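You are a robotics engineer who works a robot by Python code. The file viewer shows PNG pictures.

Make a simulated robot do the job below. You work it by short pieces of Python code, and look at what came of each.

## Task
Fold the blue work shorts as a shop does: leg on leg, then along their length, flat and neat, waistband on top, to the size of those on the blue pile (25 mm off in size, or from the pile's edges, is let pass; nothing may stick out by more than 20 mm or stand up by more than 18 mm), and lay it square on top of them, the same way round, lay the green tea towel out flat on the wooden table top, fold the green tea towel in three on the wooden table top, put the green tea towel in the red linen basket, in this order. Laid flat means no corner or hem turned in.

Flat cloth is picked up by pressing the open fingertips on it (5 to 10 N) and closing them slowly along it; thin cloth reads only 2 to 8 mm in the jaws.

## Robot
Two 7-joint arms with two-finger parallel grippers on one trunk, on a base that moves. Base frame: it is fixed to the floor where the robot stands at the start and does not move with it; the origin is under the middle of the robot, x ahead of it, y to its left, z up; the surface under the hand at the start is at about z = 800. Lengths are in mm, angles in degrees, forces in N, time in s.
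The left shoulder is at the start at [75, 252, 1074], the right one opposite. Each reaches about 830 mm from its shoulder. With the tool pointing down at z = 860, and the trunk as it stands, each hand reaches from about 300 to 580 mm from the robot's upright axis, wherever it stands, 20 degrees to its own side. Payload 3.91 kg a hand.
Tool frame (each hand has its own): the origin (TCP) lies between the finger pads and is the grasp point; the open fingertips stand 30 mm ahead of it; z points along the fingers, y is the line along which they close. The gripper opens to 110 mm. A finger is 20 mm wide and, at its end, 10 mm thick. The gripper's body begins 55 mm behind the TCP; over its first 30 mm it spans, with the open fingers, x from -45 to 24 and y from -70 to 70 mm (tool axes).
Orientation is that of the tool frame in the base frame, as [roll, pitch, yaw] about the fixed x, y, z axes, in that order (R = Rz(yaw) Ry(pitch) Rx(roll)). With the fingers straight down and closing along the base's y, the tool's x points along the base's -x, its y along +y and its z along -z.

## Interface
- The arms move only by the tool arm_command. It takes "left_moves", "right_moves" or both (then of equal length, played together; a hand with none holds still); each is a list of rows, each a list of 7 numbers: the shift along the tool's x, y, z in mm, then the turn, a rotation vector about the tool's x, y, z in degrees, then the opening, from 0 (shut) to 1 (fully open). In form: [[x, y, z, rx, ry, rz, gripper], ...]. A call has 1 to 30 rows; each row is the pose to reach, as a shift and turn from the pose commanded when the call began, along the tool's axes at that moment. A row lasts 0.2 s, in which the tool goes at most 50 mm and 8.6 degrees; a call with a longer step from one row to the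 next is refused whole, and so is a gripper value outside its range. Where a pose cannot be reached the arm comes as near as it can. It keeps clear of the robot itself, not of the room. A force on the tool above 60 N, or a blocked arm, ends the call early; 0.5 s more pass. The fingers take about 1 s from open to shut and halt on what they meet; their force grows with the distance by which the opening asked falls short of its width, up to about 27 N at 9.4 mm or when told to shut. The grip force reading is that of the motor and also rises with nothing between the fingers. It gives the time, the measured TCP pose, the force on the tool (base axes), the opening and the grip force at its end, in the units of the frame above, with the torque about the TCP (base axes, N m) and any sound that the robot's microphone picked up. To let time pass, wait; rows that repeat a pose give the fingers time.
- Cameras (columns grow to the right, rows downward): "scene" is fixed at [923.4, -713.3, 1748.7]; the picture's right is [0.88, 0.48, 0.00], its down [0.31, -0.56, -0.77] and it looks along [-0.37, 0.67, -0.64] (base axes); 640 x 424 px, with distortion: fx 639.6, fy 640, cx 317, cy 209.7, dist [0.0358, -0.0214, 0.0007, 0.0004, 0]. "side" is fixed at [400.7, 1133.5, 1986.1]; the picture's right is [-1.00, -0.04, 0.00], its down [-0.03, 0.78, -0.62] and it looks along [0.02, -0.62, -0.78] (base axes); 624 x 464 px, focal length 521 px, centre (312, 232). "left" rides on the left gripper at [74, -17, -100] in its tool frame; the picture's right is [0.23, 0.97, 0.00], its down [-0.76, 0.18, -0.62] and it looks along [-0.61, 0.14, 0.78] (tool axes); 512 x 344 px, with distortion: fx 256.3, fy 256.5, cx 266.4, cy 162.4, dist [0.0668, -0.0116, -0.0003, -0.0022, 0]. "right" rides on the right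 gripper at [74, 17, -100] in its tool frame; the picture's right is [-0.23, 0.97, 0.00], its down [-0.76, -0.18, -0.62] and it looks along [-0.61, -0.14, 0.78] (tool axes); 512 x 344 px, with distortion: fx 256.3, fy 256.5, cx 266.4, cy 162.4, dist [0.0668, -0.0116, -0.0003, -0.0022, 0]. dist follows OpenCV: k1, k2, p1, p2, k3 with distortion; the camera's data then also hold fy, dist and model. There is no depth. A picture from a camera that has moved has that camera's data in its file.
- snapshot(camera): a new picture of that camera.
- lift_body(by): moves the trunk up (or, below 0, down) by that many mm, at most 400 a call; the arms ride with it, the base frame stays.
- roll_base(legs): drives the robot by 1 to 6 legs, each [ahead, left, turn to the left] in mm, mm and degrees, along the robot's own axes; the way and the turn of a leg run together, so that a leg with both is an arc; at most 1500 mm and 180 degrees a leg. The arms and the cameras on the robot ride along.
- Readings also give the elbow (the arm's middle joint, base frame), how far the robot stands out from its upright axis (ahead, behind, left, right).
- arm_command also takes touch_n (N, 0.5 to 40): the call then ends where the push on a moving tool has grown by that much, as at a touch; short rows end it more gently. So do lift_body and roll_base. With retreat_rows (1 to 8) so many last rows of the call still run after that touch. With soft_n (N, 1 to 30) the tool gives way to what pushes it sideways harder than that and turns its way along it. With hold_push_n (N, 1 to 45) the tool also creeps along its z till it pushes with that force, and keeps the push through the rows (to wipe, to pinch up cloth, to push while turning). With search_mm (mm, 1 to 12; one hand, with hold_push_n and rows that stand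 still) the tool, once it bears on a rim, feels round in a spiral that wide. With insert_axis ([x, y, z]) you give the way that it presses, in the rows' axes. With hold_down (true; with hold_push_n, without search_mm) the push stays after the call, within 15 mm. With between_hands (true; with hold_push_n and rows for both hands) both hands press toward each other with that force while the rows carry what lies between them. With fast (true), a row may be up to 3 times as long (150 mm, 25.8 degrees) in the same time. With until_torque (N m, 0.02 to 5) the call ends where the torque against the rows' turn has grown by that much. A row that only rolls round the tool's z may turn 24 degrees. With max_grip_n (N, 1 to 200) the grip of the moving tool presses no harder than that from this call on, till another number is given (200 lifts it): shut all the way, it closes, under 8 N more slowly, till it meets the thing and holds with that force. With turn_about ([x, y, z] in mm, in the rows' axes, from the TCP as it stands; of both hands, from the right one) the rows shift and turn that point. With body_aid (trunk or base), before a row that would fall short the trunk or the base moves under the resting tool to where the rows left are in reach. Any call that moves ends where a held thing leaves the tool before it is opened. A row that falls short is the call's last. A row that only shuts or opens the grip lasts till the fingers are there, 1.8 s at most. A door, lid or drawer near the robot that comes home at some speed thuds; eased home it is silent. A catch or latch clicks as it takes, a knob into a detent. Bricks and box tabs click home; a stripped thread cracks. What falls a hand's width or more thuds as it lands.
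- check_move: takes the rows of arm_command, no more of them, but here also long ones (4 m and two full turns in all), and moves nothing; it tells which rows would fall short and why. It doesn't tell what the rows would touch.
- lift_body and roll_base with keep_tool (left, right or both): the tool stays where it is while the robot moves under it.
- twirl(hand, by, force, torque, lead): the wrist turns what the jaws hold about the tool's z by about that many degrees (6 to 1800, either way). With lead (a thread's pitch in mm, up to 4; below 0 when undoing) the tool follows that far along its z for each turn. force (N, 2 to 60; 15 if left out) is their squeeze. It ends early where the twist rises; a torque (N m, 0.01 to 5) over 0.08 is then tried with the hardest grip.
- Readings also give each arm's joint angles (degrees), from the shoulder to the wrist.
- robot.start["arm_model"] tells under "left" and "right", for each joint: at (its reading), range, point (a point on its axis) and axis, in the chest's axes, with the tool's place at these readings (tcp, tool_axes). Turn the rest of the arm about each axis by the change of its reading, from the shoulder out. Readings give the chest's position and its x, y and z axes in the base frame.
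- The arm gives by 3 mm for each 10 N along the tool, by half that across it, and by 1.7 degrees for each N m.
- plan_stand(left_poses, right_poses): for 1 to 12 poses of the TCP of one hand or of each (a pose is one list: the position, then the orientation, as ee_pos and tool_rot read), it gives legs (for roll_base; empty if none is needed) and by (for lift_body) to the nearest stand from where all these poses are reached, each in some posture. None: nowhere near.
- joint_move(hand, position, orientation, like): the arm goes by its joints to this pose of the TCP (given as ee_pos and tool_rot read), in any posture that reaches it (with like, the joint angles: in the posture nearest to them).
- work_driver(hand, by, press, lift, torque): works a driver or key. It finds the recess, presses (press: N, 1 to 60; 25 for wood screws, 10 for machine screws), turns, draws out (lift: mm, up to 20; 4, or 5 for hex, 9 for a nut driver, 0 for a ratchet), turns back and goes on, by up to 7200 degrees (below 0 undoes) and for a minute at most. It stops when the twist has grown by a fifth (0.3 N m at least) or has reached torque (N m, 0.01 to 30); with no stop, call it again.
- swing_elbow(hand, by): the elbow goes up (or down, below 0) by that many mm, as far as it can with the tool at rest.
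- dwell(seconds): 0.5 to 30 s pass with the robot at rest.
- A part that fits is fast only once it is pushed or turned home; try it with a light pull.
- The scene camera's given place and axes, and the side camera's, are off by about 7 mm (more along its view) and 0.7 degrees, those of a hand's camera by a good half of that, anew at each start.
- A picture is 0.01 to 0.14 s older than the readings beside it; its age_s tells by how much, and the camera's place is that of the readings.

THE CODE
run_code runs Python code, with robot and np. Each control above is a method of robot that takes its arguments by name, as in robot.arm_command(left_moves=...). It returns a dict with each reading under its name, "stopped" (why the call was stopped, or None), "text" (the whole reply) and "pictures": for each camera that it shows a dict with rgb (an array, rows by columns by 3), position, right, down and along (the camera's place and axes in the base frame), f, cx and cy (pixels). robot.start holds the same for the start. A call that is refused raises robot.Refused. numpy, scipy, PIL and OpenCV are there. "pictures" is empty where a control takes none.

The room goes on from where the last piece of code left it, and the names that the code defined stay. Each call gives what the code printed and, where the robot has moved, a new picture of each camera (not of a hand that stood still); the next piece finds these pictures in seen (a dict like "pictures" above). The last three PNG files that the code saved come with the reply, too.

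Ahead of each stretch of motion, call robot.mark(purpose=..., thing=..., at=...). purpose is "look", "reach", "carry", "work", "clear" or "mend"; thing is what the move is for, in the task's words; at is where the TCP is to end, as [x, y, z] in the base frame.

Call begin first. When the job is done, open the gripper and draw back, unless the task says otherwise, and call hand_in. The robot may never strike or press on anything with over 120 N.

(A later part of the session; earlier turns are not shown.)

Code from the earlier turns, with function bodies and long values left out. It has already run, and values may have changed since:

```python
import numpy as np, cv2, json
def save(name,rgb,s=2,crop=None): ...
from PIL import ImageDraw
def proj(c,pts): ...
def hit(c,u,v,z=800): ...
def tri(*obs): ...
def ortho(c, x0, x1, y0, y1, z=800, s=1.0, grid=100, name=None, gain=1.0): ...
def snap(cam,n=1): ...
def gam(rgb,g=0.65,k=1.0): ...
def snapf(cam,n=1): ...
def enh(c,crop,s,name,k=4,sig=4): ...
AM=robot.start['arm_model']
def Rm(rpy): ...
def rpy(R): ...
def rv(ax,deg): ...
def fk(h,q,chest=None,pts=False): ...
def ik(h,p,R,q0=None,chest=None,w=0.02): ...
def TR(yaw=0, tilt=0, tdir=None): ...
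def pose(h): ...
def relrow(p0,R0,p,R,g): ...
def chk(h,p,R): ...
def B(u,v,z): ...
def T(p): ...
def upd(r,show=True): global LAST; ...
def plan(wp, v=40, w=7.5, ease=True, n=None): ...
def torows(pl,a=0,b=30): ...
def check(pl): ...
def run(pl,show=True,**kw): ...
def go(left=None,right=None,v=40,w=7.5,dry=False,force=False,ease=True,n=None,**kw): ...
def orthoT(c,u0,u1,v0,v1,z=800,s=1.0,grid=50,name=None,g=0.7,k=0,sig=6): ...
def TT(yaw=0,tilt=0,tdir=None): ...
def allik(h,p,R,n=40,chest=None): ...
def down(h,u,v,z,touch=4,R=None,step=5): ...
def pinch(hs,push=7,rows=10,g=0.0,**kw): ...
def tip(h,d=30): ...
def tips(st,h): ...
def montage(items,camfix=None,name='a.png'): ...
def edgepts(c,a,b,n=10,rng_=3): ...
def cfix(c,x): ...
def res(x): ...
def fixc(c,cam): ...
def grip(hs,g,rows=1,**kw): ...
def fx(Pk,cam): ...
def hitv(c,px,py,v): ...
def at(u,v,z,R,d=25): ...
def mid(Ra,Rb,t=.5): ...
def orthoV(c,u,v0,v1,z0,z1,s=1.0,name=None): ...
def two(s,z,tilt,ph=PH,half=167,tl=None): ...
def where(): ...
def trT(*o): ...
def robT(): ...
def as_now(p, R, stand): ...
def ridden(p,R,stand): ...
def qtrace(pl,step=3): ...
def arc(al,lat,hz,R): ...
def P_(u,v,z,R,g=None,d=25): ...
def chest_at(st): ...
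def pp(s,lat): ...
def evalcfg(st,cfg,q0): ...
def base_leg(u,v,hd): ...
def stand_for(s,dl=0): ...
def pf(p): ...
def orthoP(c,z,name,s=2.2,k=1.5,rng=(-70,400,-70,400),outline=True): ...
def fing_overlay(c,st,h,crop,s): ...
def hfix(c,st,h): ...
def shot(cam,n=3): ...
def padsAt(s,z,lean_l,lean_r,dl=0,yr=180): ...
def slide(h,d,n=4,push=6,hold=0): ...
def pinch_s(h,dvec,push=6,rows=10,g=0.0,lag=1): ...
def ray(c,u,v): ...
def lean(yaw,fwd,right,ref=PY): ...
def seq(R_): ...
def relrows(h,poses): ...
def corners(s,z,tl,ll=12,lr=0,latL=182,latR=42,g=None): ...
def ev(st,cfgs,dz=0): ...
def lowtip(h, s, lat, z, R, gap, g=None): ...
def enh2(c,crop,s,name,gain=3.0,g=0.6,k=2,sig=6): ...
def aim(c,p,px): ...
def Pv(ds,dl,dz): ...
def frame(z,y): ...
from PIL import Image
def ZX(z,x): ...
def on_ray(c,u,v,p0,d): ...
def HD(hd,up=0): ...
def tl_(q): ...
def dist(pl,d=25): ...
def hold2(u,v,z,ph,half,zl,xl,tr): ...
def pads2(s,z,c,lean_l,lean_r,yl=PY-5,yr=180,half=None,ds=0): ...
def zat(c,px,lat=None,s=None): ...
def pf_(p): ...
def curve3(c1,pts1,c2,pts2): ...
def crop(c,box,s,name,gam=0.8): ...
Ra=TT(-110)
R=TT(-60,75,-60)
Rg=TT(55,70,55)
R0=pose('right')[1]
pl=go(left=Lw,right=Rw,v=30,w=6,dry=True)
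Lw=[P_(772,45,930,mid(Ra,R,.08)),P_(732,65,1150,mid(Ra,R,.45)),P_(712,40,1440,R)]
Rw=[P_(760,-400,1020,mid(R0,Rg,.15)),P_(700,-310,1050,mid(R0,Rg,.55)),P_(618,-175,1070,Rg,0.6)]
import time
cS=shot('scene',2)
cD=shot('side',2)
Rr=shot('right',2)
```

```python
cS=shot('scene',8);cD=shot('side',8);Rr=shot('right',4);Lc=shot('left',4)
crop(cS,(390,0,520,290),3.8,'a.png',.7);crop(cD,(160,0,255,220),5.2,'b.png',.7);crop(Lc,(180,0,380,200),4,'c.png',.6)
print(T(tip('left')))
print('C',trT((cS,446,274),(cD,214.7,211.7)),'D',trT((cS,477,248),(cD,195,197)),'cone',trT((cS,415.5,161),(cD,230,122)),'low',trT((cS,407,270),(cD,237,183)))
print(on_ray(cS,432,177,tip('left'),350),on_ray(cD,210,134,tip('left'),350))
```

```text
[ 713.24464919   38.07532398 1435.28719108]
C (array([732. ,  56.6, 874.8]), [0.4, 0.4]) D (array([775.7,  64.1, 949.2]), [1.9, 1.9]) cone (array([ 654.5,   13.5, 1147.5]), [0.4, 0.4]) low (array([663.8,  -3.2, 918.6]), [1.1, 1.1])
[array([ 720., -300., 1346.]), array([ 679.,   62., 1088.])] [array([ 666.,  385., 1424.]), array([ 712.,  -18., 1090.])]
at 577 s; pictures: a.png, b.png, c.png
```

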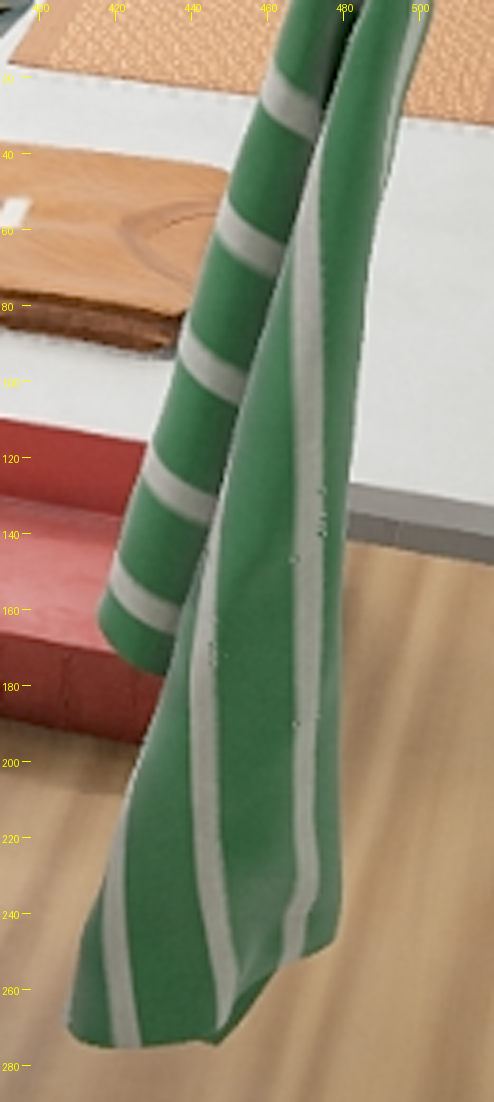

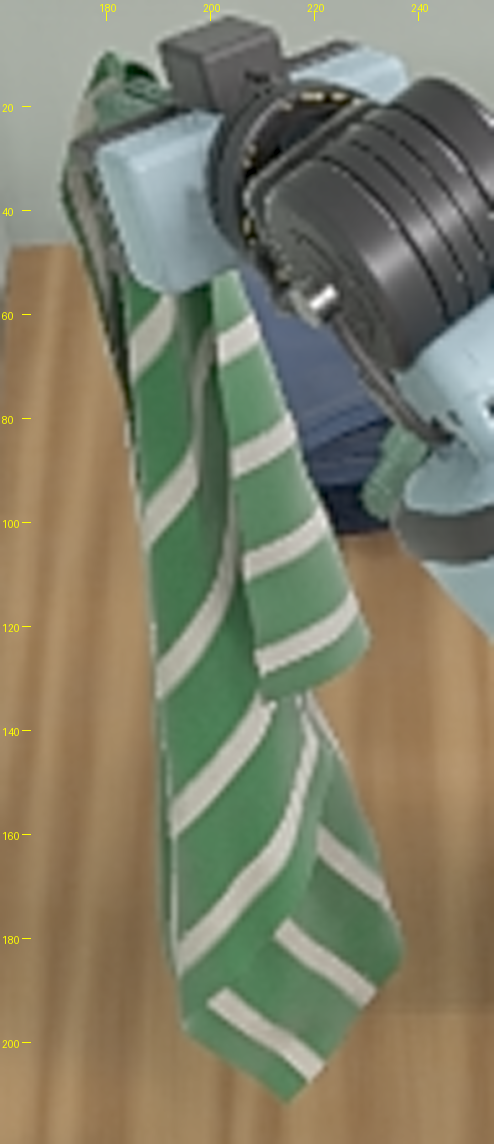

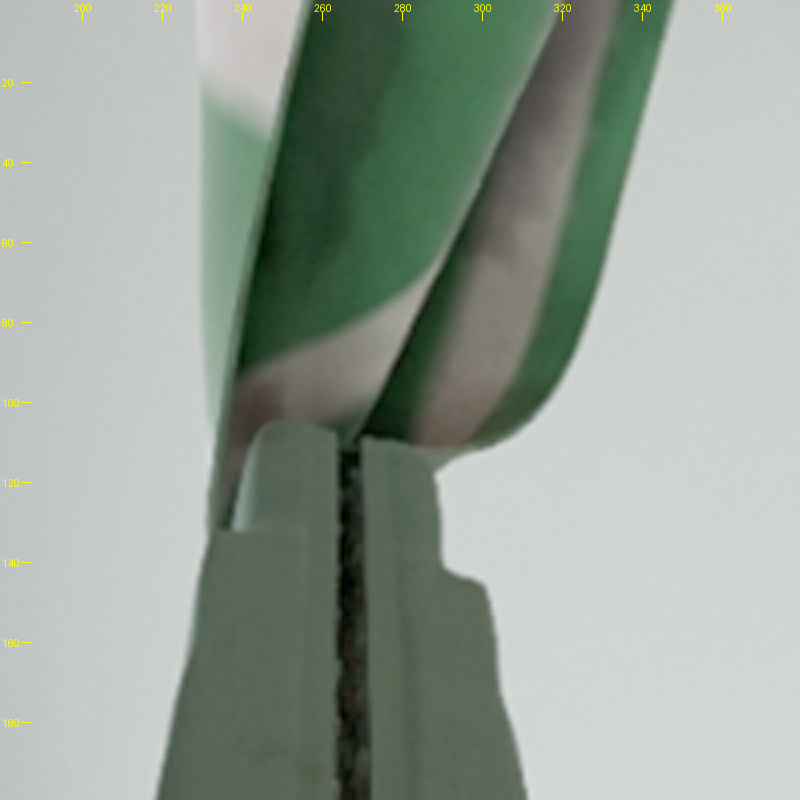

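```python
pts={'cone':(654.5,13.5,1147.5),'low':(663.8,-3.2,918.6),'C':(732,56.6,874.8),'D':(775.7,64.1,949.2),'hand':(713,38,1435)}
for k,p in pts.items(): print(k,proj(Rr,B(*p)).round(1),proj(cS,B(*p)).round(1),proj(cD,B(*p)).round(1))
print(T(Rr['position']))
Rr=shot('right',10)
def crop180(c,box,s,name,gam=.6):
    im=np.asarray(c.get('rgbf',c['rgb'])).astype(np.float32)[box[1]:box[3],box[0]:box[2]]
    im=cv2.resize(im,None,fx=s,fy=s,interpolation=cv2.INTER_CUBIC);im=255*np.clip(im/255,0,1)**gam
    I=Image.fromarray(im.astype(np.uint8)[::-1,::-1].copy());D=ImageDraw.Draw(I);W,H=I.size
    st=10 if s>=7 else 20
    for x in range((box[0]//st+1)*st,box[2],st): X=W-(x-box[0]+.5)*s;D.text((X-8,2),str(x),fill=(255,0,0));D.line([(X,12),(X,20)],fill=(255,0,0))
    for y in range((box[1]//st+1)*st,box[3],st): Y=H-(y-box[1]+.5)*s;D.text((2,Y-5),str(y),fill=(255,0,0));D.line([(22,Y),(30,Y)],fill=(255,0,0))
    I.save(name)
crop180(Rr,(240,0,380,205),5.5,'a.png');crop(cD,(192,85,245,160),14,'b.png',.8);crop(cS,(405,110,465,200),12,'c.png',.7)
```

```text
cone [[351.7 144.3]] [[415.7 161.1]] [[230.2 122. ]]
low [[309.1 -96.1]] [[406.4 269.9]] [[236.7 183.1]]
C [[278.6 -92.5]] [[446.2 274. ]] [[214.8 211.7]]
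D [[267.7  -1.9]] [[475.9 247.9]] [[194.3 197. ]]
hand [[343.8 295.7]] [[483.8 -16.3]] [[183.1  17.4]]
[ 526.34228013 -276.73281571 1049.7151243 ]
at 577 s; pictures: a.png, b.png, c.png
```

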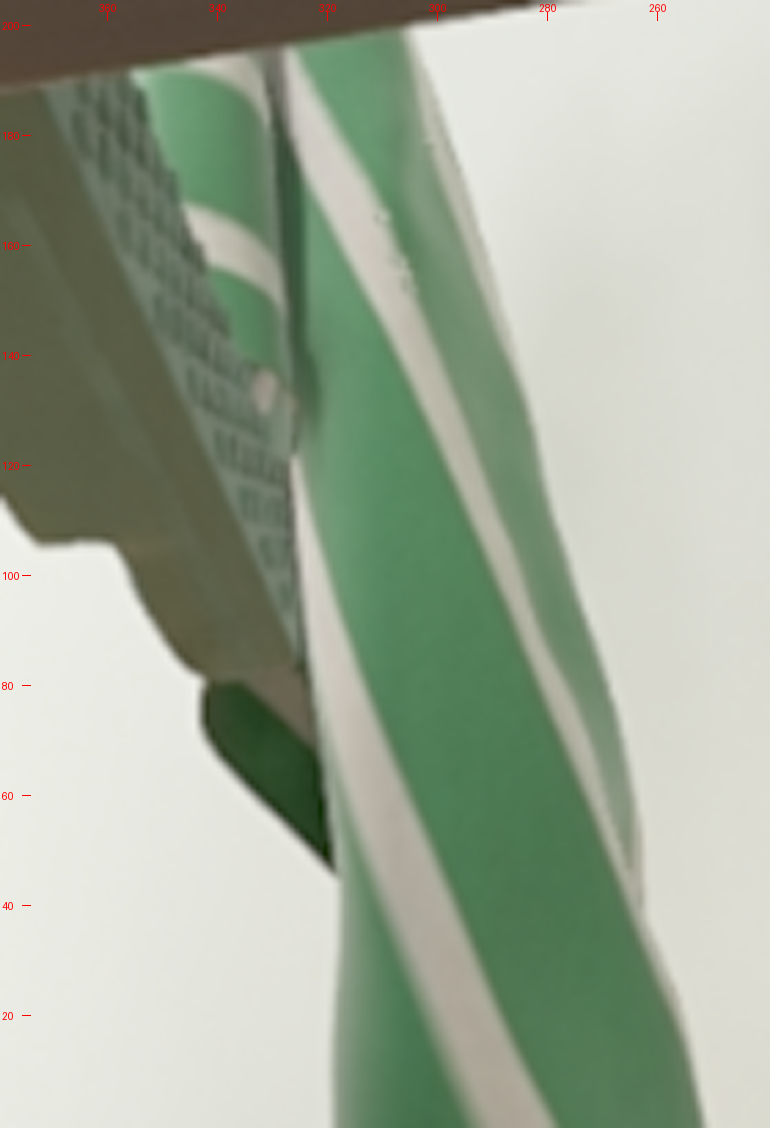

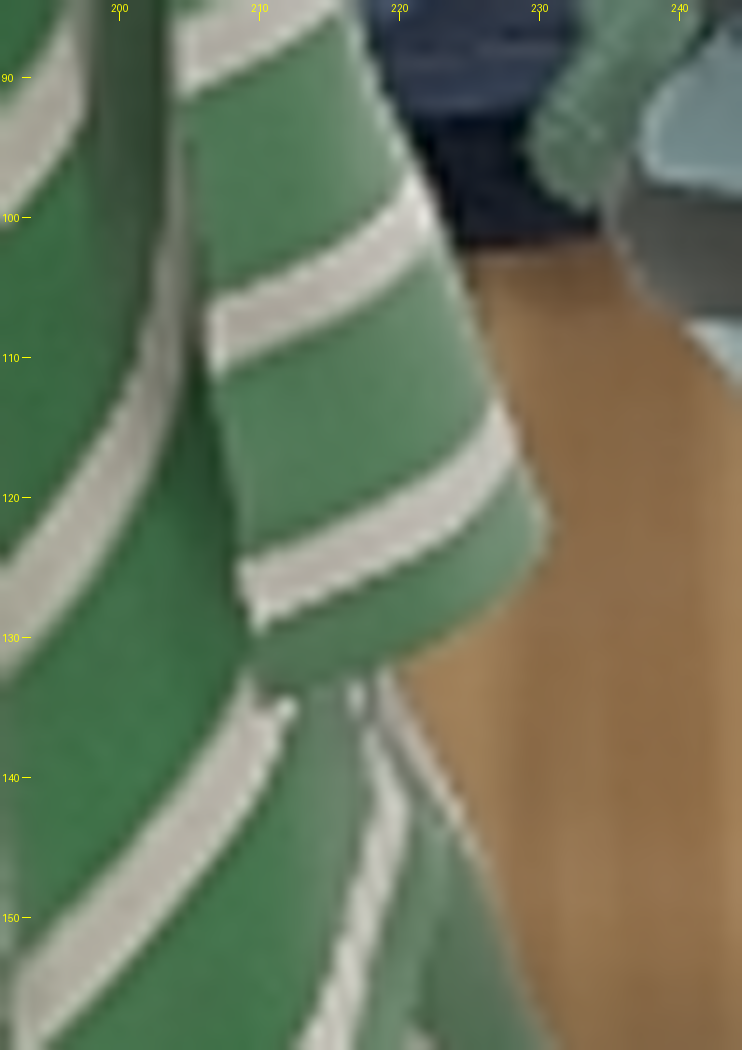

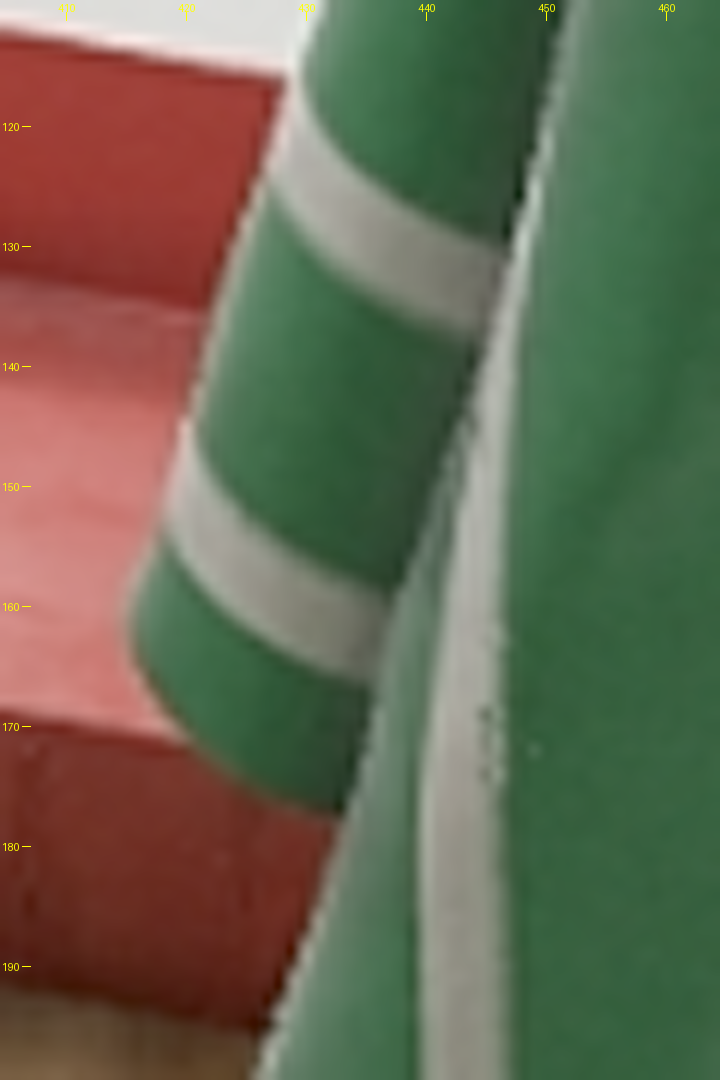

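```python
print(AM['left']['range'])
print('B',on_ray(cD,210.5,134.5,tip('left'),300),on_ray(cD,210.5,134.5,tip('left'),310))
for s in [(190,180),(191,186),(193,190),(195,197)]: print(s,trT((cS,477,248),(cD,*s)))
for (u,v,z,t1,t2) in [(700,20,1440,50,50),(680,20,1440,45,50),(690,30,1450,55,58),(660,20,1440,40,45)]:
    Lw=[P_(u+6,v+10,z,TT(-30,t1+8,-48)),P_(u,v,z,TT(20,t1,-35)),P_(u,v,z,TT(65,t2,-25))]
    print(u,v,z,t1,t2);pl=go(left=Lw,dry=True);qtrace(pl,6)
```

```text
[[-66.0, 170.0], [-23.0, 147.0], [-147.0, 147.0], [2.0, 144.0], [-164.0, 164.0], [-115.0, 115.0], [-172.0, 172.0]]
B [array([ 671.,  329., 1377.]), array([ 704.,   39., 1135.])] [array([ 670.,  341., 1387.]), array([ 706.,   27., 1126.])]
(190, 180) (array([779.9,  29.5, 979.6]), [2.0, 2.0])
(191, 186) (array([779.4,  41.6, 969.1]), [1.6, 1.6])
(193, 190) (array([777.4,  49.8, 961.7]), [0.4, 0.4])
(195, 197) (array([775.7,  64.1, 949.2]), [1.9, 1.9])
700 20 1440 50 50
rows 18 CHECK: every row is in reach
l 0 [152.  31. -56.  58. 113. -74. -12.] 0.0 0.0 elb [ 445.  294. 1243.]
l 6 [165.  21. -69.  46. 105. -88.  27.] 0.0 0.0 elb [ 419.  238. 1309.]
l 12 [167.  15. -66.  42.  94. -95.  72.] 0.0 0.0 elb [ 416.  205. 1322.]
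l 17 [167.  14. -65.  44.  87. -97. 104.] 0.0 0.0 elb [ 416.  199. 1323.]
680 20 1440 45 50
rows 18 CHECK: every row is in reach
l 0 [152.  31. -56.  58. 113. -75. -12.] 0.0 0.0 elb [ 444.  294. 1244.]
l 6 [167.  19. -68.  43. 105. -94.  25.] 0.0 0.0 elb [ 413.  227. 1318.]
l 12 [ 166.   13.  -58.   41.   87. -103.   71.] 0.0 0.0 elb [ 417.  194. 1323.]
l 17 [ 165.   16.  -59.   50.   84. -101.  108.] 0.0 0.0 elb [ 421.  210. 1316.]
690 30 1450 55 58
rows 17 CHECK: every row is in reach
l 0 [152.  31. -56.  58. 113. -74. -12.] 0.0 0.0 elb [ 444.  296. 1243.]
l 6 [165.  26. -68.  54. 105. -84.  35.] 0.0 0.0 elb [ 413.  264. 1302.]
l 12 [167.  22. -68.  55.  95. -89.  84.] 0.0 0.0 elb [ 410.  245. 1314.]
l 16 [167.  23. -68.  58.  90. -89. 110.] 0.0 0.0 elb [ 410.  246. 1314.]
660 20 1440 40 45
rows 19 CHECK: every row is in reach
l 0 [152.  31. -56.  58. 113. -75. -12.] 0.0 0.0 elb [ 443.  295. 1244.]
l 6 [ 167.   16.  -61.   40.  100. -102.   20.] 0.0 0.0 elb [ 413.  213. 1322.]
l 12 [ 167.    8.  -48.   33.   78. -112.   62.] 0.5 0.2 elb [ 413.  167. 1331.]
l 18 [ 164.   11.  -47.   46.   74. -111.  106.] 0.0 0.0 elb [ 426.  185. 1317.]
at 577 s; pictures: scene, side
```

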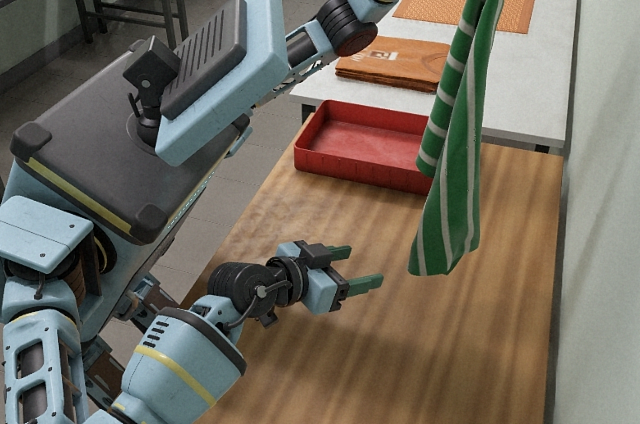

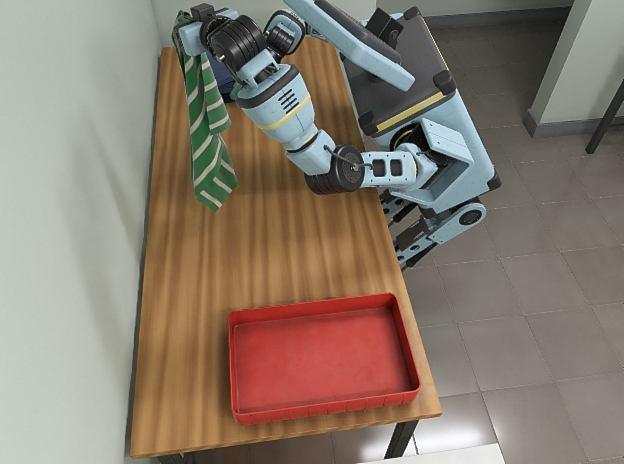

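```python
Lw=[P_(715,35,1438,TT(-30,58,-48)),P_(722,30,1436,TT(20,52,-35)),P_(735,25,1440,TT(65,56,-25))]
pl=go(left=Lw,dry=True,w=6);qtrace(pl,6)
robot.mark(purpose='work',thing='green tea towel',at=Lw[-1][0].tolist())
go(left=Lw,w=6)
time.sleep(2.5)
```

```text
rows 22 CHECK: every row is in reach
l 0 [151.  31. -55.  58. 113. -74. -13.] 0.0 0.0 elb [ 445.  294. 1243.]
l 6 [164.  21. -67.  43. 106. -87.  14.] 0.0 0.0 elb [ 425.  238. 1303.]
l 12 [167.  17. -72.  40. 102. -89.  50.] 0.0 0.0 elb [ 417.  215. 1318.]
l 18 [167.  17. -73.  45.  96. -86.  89.] 0.0 0.0 elb [ 417.  216. 1318.]
l 21 [167.  17. -73.  45.  93. -86. 102.] 0.0 0.0 elb [ 418.  212. 1318.]
t=581.5 stop=None
  l uvz=[ 716.2   33.9 1454.4] rot=[-124.2, -0.2, -104.9] F=[0.2, 0.9, -2.3] gap=1.9 gf=27.4 q=[164, 15, -64, 44, 84, -90, 102]
  r uvz=[ 605.6 -193.8 1078.8] rot=[-179.6, 70.1, -114.9] F=[-0.3, -0.2, 0.1] gap=66.0 gf=0.1 q=[114, 56, -67, 132, 67, -40, 32]
   left joints allow a turn about the tool's z of: [270.0, -70.0]
at 582 s; pictures: scene, left, side
```

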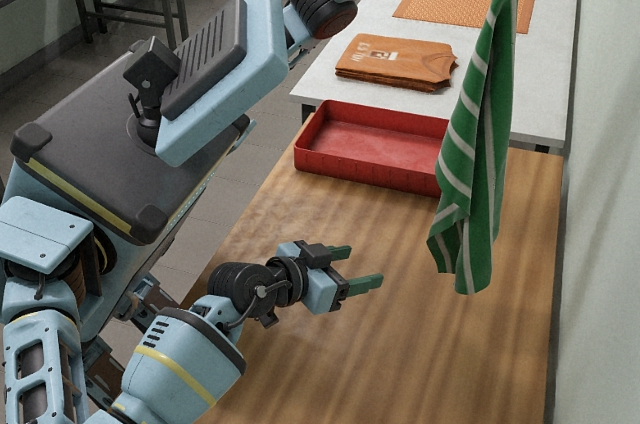

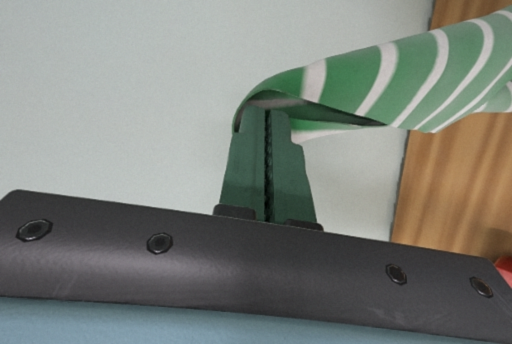

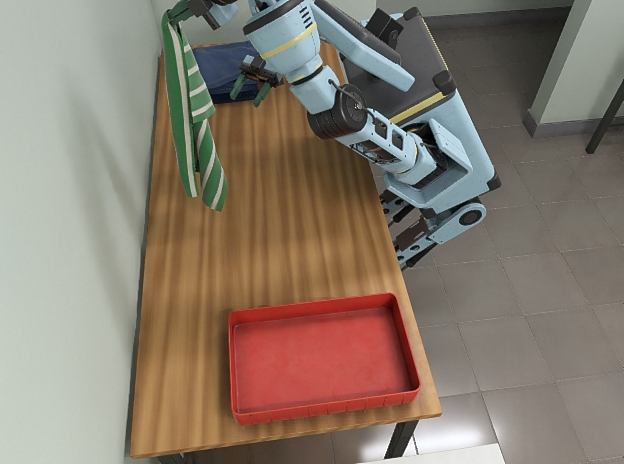

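```python
cS=shot('scene',4);cD=shot('side',4);Rr=shot('right',3);Lc=shot('left',3)
crop(cS,(400,0,540,300),3.8,'a.png',.7);crop(cD,(150,0,255,225),5.0,'b.png',.7);crop180(Rr,(180,0,380,205),4.5,'c.png')
```

```text
at 585 s; pictures: a.png, b.png, c.png
```

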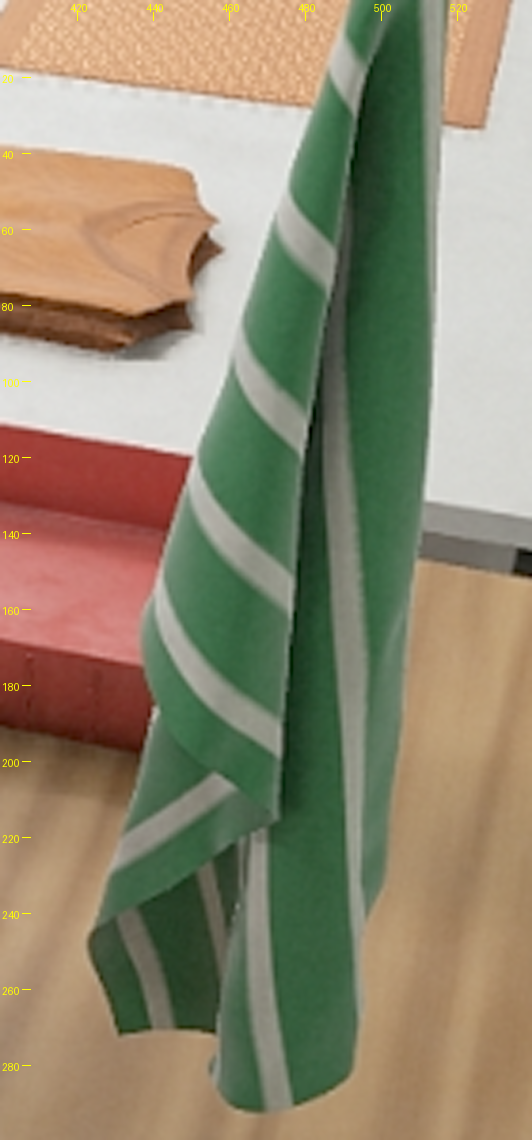

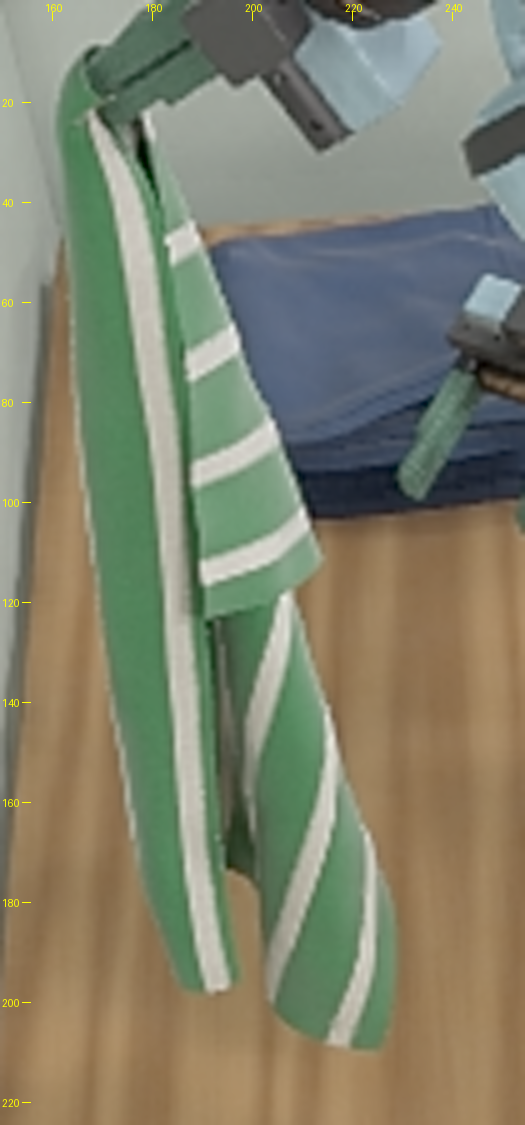

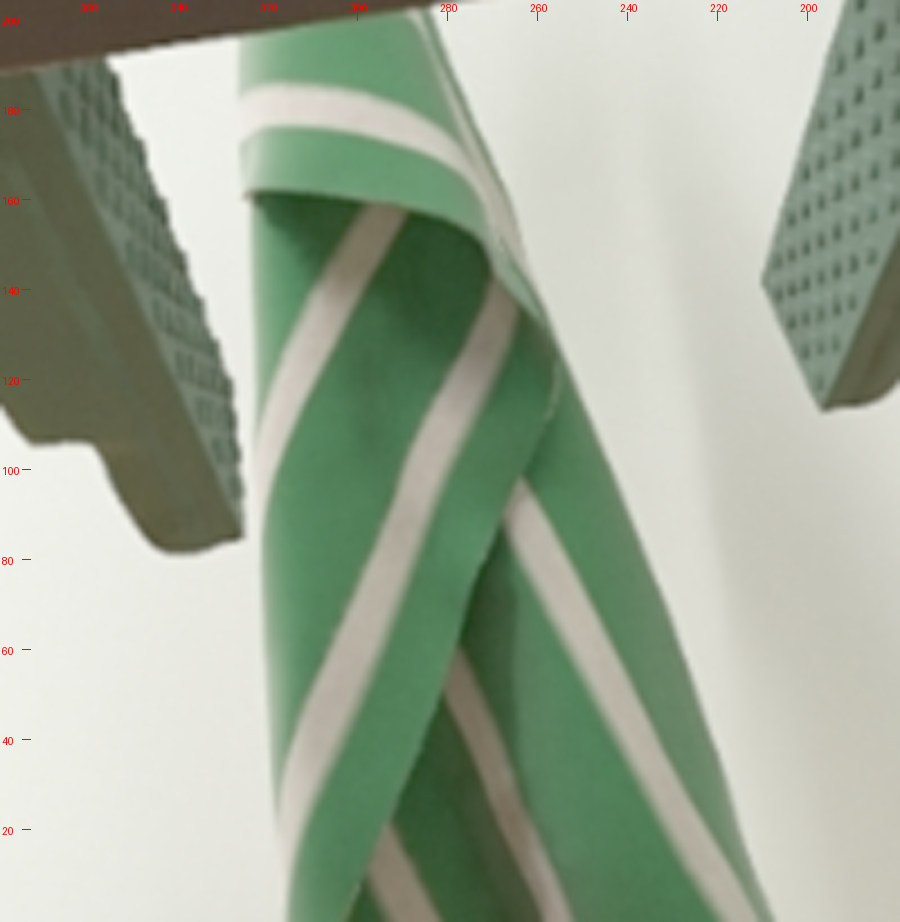

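```python
tp=tip('left');print('tip',T(tp).round(0))
print('C',trT((cS,431,272),(cD,226,209.5)))
print('fold7',trT((cS,423,248),(cD,228,186)))
print('flapfold',trT((cS,472,215),(Rr,256,118)))
print('cone',trT((cS,437,170),(cD,213.5,111)))
print('B',on_ray(cD,190.5,123,tp,300),trT((cD,190.5,123),(Rr,325,161)))
for d in (465,475,485,495): print('D',d,on_ray(cD,197,197,tp,d)[-1])
for d in (500,520,540): print('lobe',d,on_ray(cD,204,200,tp,d)[-1])
print('front lobe',[trT((cS,470,291),(cD,x,y)) for x,y in((195,173),(198,174),(201,177))])
print('far',trT((cS,500,234),(cD,185,196)),trT((cS,500,234),(cD,178,178)))
crop(Lc,(200,0,512,180),3.6,'a.png',.7);crop(cD,(155,0,215,70),12,'b.png',.7)
```

```text
tip [ 739.   24. 1438.]
C (array([702.1,  52.5, 874.5]), [1.3, 1.3])
fold7 (array([684.7,  33.5, 947.5]), [0.8, 0.8])
flapfold (array([ 760.1,  -30.2, 1096. ]), [0.0, 0.0])
cone (array([ 693.3,  -18.3, 1160.1]), [0.7, 0.7])
B [array([ 702.,  318., 1396.]), array([ 752.,   -6., 1139.])] (array([ 737.1,   82.9, 1204.5]), [4.5, 4.5])
D 465 [763.  93. 978.]
D 475 [765.  82. 967.]
D 485 [767.  71. 956.]
D 495 [769.  61. 945.]
lobe 500 [752.  69. 940.]
lobe 520 [755.  49. 918.]
lobe 540 [758.  30. 898.]
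front lobe [(array([779.2, -38.6, 938.3]), [2.8, 2.8]), (array([775.3, -36.4, 935.5]), [6.7, 6.7]), (array([771.7, -30.2, 928.9]), [10.3, 10.3])]
far (array([803.3,  82.8, 976.4]), [8.5, 8.5]) (array([ 809.1,   46.3, 1007.4]), [1.6, 1.6])
at 585 s; pictures: a.png, b.png
```

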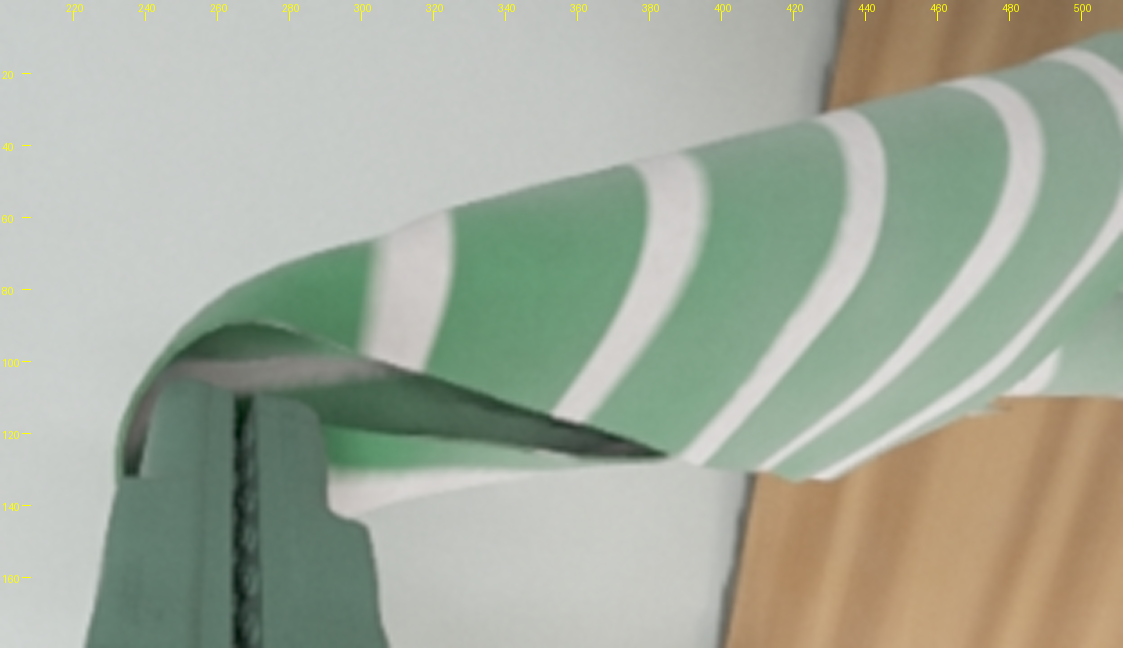

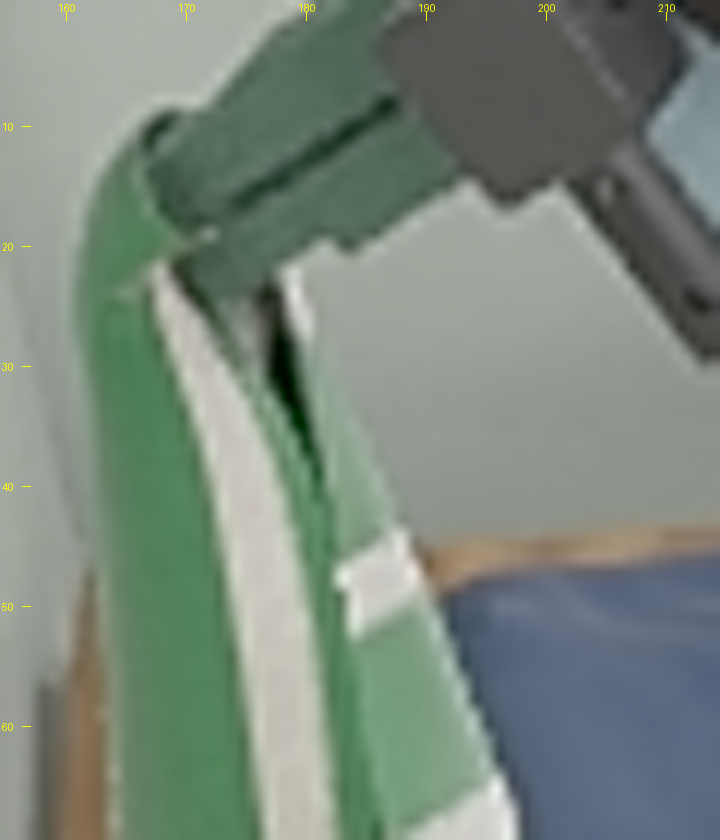

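```python
for (u,v,z,dy,t,ro) in [(735,150,1440,65,56,0),(720,170,1440,70,60,0),(700,150,1440,70,60,0),(720,120,1440,55,60,15),(720,200,1440,85,62,0),(730,100,1440,45,58,30)]:
    Lw=[P_((u+735)/2,(v+25)/2,z,TT(65+dy/2+ro/2,(56+t)/2,-25+dy/2)),P_(u,v,z,TT(65+dy+ro,t,-25+dy))]
    print(u,v,z,dy,t,ro);pl=go(left=Lw,dry=True);qtrace(pl,100)
```

```text
735 150 1440 65 56 0
rows 11 CHECK: every row is in reach
l 0 [165.  15. -65.  45.  83. -90. 104.] 0.0 0.0 elb [ 426.  207. 1311.]
l 10 [ 167.    1.  -68.   24.   37. -107.  130.] 0.0 0.0 elb [ 420.  122. 1324.]
720 170 1440 70 60 0
rows 11 CHECK: every row is in reach
l 0 [164.  16. -65.  46.  83. -90. 105.] 0.0 0.0 elb [ 426.  208. 1311.]
l 10 [ 167.    9.  -77.   40.   42. -111.  139.] 0.0 0.0 elb [ 423.  167. 1321.]
700 150 1440 70 60 0
rows 11 CHECK: every row is in reach
l 0 [164.  16. -65.  46.  83. -90. 105.] 0.0 0.0 elb [ 426.  208. 1311.]
l 10 [ 167.    6.  -74.   39.   40. -112.  138.] 16.3 1.0 elb [ 423.  152. 1322.]
720 120 1440 55 60 15
rows 10 CHECK: every row is in reach
l 0 [164.  16. -65.  46.  83. -90. 105.] 0.0 0.0 elb [ 426.  208. 1310.]
l 9 [ 167.   12.  -74.   50.   51. -108.  153.] 0.0 0.0 elb [ 421.  184. 1321.]
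720 200 1440 85 62 0
rows 13 CHECK: every row is in reach
l 0 [164.  16. -65.  46.  83. -90. 105.] 0.0 0.0 elb [ 426.  208. 1311.]
l 12 [ 167.   -1.  -81.   18.   32. -108.  138.] 0.0 0.0 elb [ 424.  108. 1319.]
730 100 1440 45 58 30
rows 11 CHECK: every row is in reach
l 0 [164.  16. -65.  45.  84. -90. 105.] 0.0 0.0 elb [ 427.  207. 1310.]
l 10 [ 167.   12.  -72.   48.   57. -104.  163.] 0.0 0.0 elb [ 420.  186. 1321.]
at 585 s; pictures: scene, side
```

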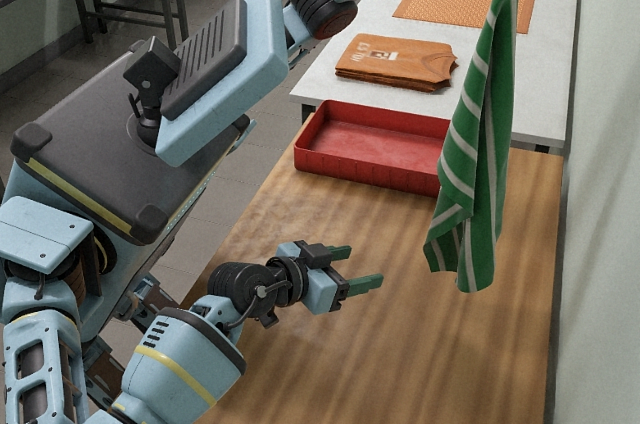

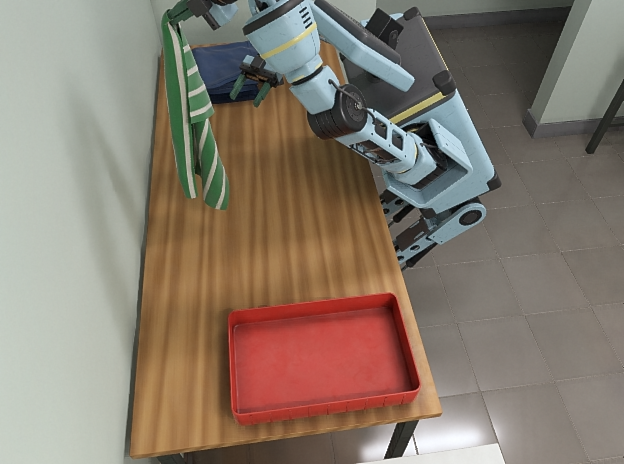

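```python
Lw=[P_(728,98,1440,TT(103,58,10)),P_(722,165,1442,TT(141,60,45))]
for hd in (30,45,60):
    Rg=TT(hd,76,hd);pD=B(686,208,975)
    Rw=[P_(585,-30,1030,mid(pose('right')[1],Rg)),(pD-Rg[:,2]*150,Rg,0.55)]
    pl=go(left=Lw,right=Rw,dry=True);qtrace({'right':pl['right']},100)
    pl=go(left=Lw+[Lw[-1]],right=Rw+[(pD,Rg,.55)],dry=True);qtrace({'right':pl['right']},100)
```

```text
rows 12 CHECK: every row is in reach
r 0 [113.  54. -67. 133.  62. -42.  36.] 0.0 0.0 elb [ 409. -614. 1057.]
r 11 [105. -15. -83. 101.   1. -87.  76.] 0.0 0.0 elb [ 495. -243.  993.]
rows 16 CHECK: right hand would fall short: row 12, 13, 14, 15, 16 (row 12: the arm would meet the robot's body; short by 13.0 mm and 0.0 degrees; no clear posture reaches the last pose from here; it does with the base 71.0 mm ahead and 71.0 to the left; it does with the tool turned by [6.0, 5.0, 29.0] degrees about the base axes; with body_aid the robot looks for a place from which the rows are in reach)
r 0 [113.  54. -67. 133.  62. -42.  36.] 0.0 0.0 elb [ 409. -614. 1057.]
r 15 [111. -20. -90.  69.   6. -56.  82.] 17.5 3.7 elb [ 492. -218. 1026.]
rows 12 CHECK: every row is in reach
r 0 [113.  54. -67. 133.  63. -42.  35.] 0.0 0.0 elb [ 409. -614. 1057.]
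r 11 [102.  -2. -79. 108.   8. -68.  65.] 0.0 0.0 elb [ 509. -318.  976.]
rows 15 CHECK: right hand would fall short: row 15 (row 15: the arm would meet the robot's body; short by 11.0 mm and 0.0 degrees; no clear posture reaches the last pose from here; it does with the base 71.0 mm ahead and 71.0 to the left; it does with the tool turned by [2.0, 3.0, 15.0] degrees about the base axes; with body_aid the robot looks for a place from which the rows are in reach)
r 0 [113.  54. -67. 133.  63. -42.  35.] 0.0 0.0 elb [ 409. -614. 1057.]
r 14 [104. -19. -80.  66.   9. -43.  62.] 0.0 0.0 elb [ 486. -222.  993.]
rows 12 CHECK: every row is in reach
r 0 [113.  54. -67. 133.  64. -41.  35.] 0.0 0.0 elb [ 408. -614. 1057.]
r 11 [103.   8. -76. 106.  25. -45.  49.] 0.0 0.0 elb [ 513. -376.  980.]
rows 15 CHECK: every row is in reach
r 0 [113.  54. -67. 133.  63. -41.  35.] 0.0 0.0 elb [ 409. -614. 1057.]
r 14 [106. -15. -81.  64.  30. -26.  42.] 0.0 0.0 elb [ 498. -244. 1001.]
at 585 s; pictures: scene, side
```

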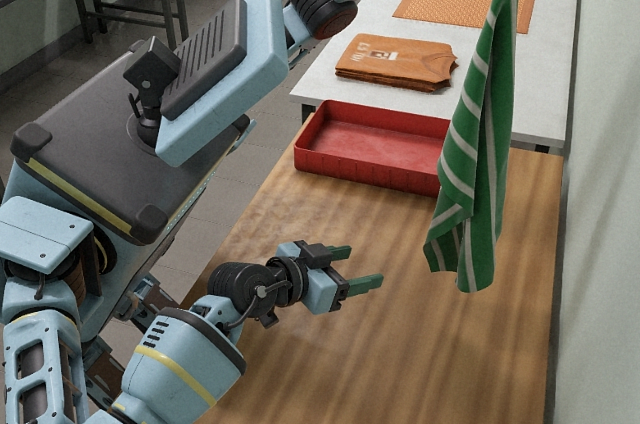

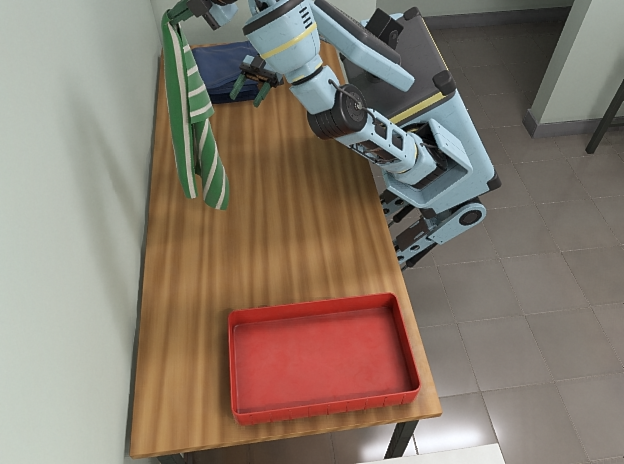

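```python
for (u,v,z,dy,t,ro) in [(745,100,1440,60,66,15),(750,80,1440,60,72,15),(745,110,1440,70,70,10),(740,100,1440,55,62,20),(750,60,1440,55,72,20)]:
    Lw=[P_((u+735)/2,(v+25)/2,z,TT(65+dy/2+ro/2,(56+t)/2,-25+dy/2)),P_(u,v,z,TT(65+dy+ro,t,-25+dy))]
    print(u,v,z,dy,t,ro);pl=go(left=Lw,dry=True);qtrace({'left':pl['left']},100)
    for hd in (30,45):
        Rg=TT(hd,76,hd);pD=B(u-38,v+43,972)
        Rw=[P_(600,-60,1030,mid(pose('right')[1],Rg)),(pD-Rg[:,2]*140,Rg,0.55)]
        pl=go(left=Lw+[Lw[-1]],right=Rw+[(pD,Rg,.55)],dry=True)
```

```text
745 100 1440 60 66 15
rows 11 CHECK: every row is in reach
l 0 [164.  16. -65.  46.  83. -89. 105.] 0.0 0.0 elb [ 427.  208. 1310.]
l 10 [ 167.    6.  -81.   44.   48. -103.  157.] 0.0 0.0 elb [ 425.  151. 1320.]
rows 15 CHECK: every row is in reach
rows 15 CHECK: every row is in reach
750 80 1440 60 72 15
rows 11 CHECK: every row is in reach
l 0 [164.  16. -65.  46.  83. -89. 105.] 0.0 0.0 elb [ 427.  208. 1310.]
l 10 [ 167.    6.  -85.   50.   47. -101.  162.] 0.0 0.0 elb [ 427.  151. 1318.]
rows 15 CHECK: every row is in reach
rows 15 CHECK: every row is in reach
745 110 1440 70 70 10
rows 12 CHECK: every row is in reach
l 0 [164.  16. -65.  46.  83. -89. 105.] 0.0 0.0 elb [ 427.  208. 1310.]
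l 11 [ 167.    3.  -86.   40.   44. -105.  156.] 0.0 0.0 elb [ 427.  129. 1317.]
rows 16 CHECK: every row is in reach
rows 16 CHECK: every row is in reach
740 100 1440 55 62 20
rows 11 CHECK: every row is in reach
l 0 [164.  16. -65.  46.  84. -89. 105.] 0.0 0.0 elb [ 427.  207. 1310.]
l 10 [ 167.    8.  -77.   44.   51. -104.  158.] 0.0 0.0 elb [ 423.  159. 1321.]
rows 15 CHECK: every row is in reach
rows 14 CHECK: every row is in reach
750 60 1440 55 72 20
rows 11 CHECK: every row is in reach
l 0 [164.  16. -65.  46.  83. -89. 105.] 0.0 0.0 elb [ 427.  208. 1310.]
l 10 [167.   7. -83.  52.  49. -99. 167.] 0.0 0.0 elb [ 426.  154. 1319.]
rows 15 CHECK: every row is in reach
rows 14 CHECK: every row is in reach
at 585 s; pictures: scene, side
```

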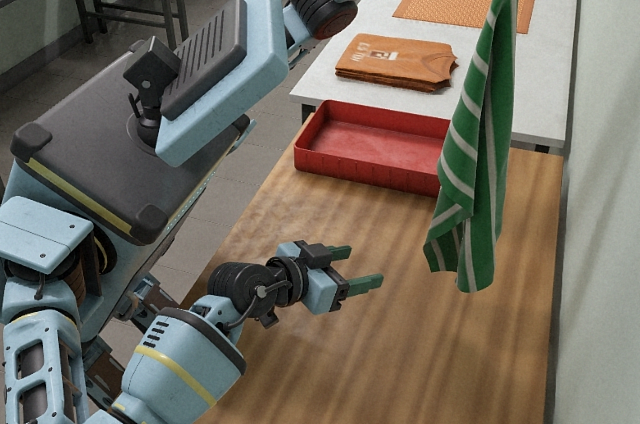

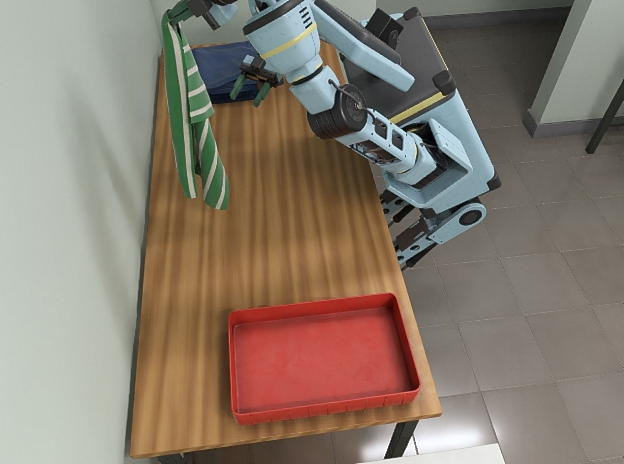

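```python
u,v,z,dy,t,ro=745,105,1442,66,66,10
Lw=[P_((u+735)/2,(v+25)/2,z,TT(65+dy/2+ro/2,(56+t)/2,-25+dy/2)),P_(u,v,z,TT(65+dy+ro,t,-25+dy))]
Rg=TT(38,77,38);pD=B(u-38,v+43,975)
Rw=[P_(595,-70,1040,mid(pose('right')[1],Rg)),(pD-Rg[:,2]*175,Rg,0.55)]
robot.mark(purpose='reach',thing='green tea towel',at=pD.tolist())
go(left=Lw,right=Rw,v=25,w=5)
time.sleep(2.8)
```

```text
t=589.9 stop=None
  l uvz=[ 728.6   89.4 1451. ] rot=[-114.2, -9.1, -35.6] F=[-0.4, 0.8, -2.0] gap=1.9 gf=26.8 q=[153, -10, -19, 36, -25, -108, 131]
  r uvz=[ 571.9   43.1 1013.9] rot=[179.0, 76.8, -133.4] F=[-0.6, -0.7, 0.1] gap=60.1 gf=0.1 q=[103, 4, -80, 120, 5, -80, 70]
   left joints allow a turn about the tool's z of: [320.0, -40.0] | right joints allow a turn about the tool's z of: [110.0, -170.0]
at 590 s; pictures: scene, right, left, side
```

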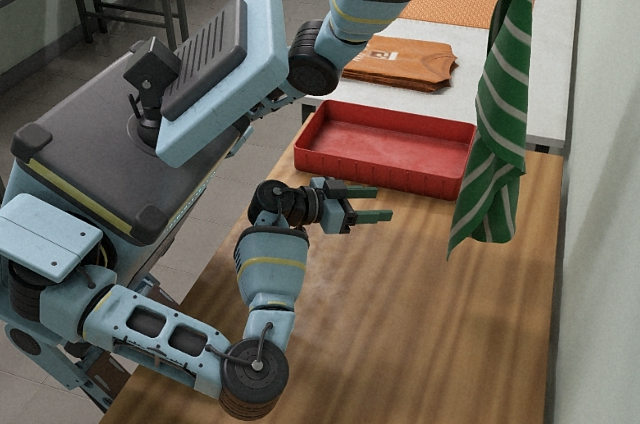

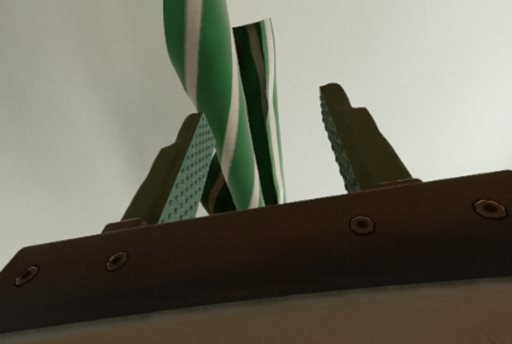

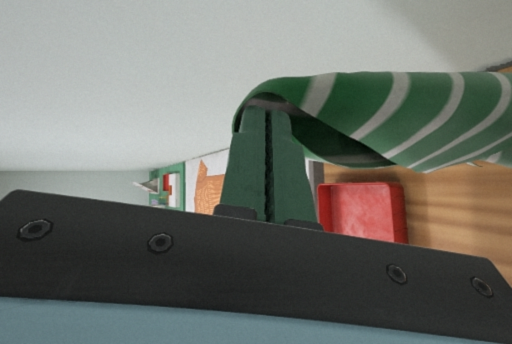

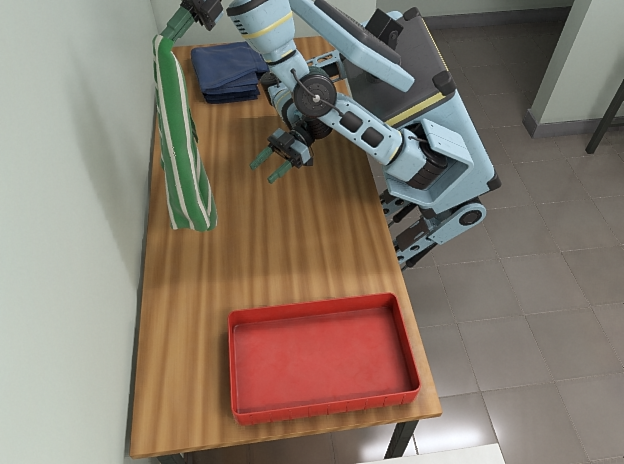

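```python
cS=shot('scene',4);cD=shot('side',4);Rr=shot('right',3);Lc=shot('left',3)
crop(cS,(390,0,530,280),4,'a.png',.7);crop(cD,(150,20,255,250),5.0,'b.png',.7);crop180(Rr,(140,0,400,205),4.5,'c.png')
```

```text
at 593 s; pictures: a.png, b.png, c.png
```

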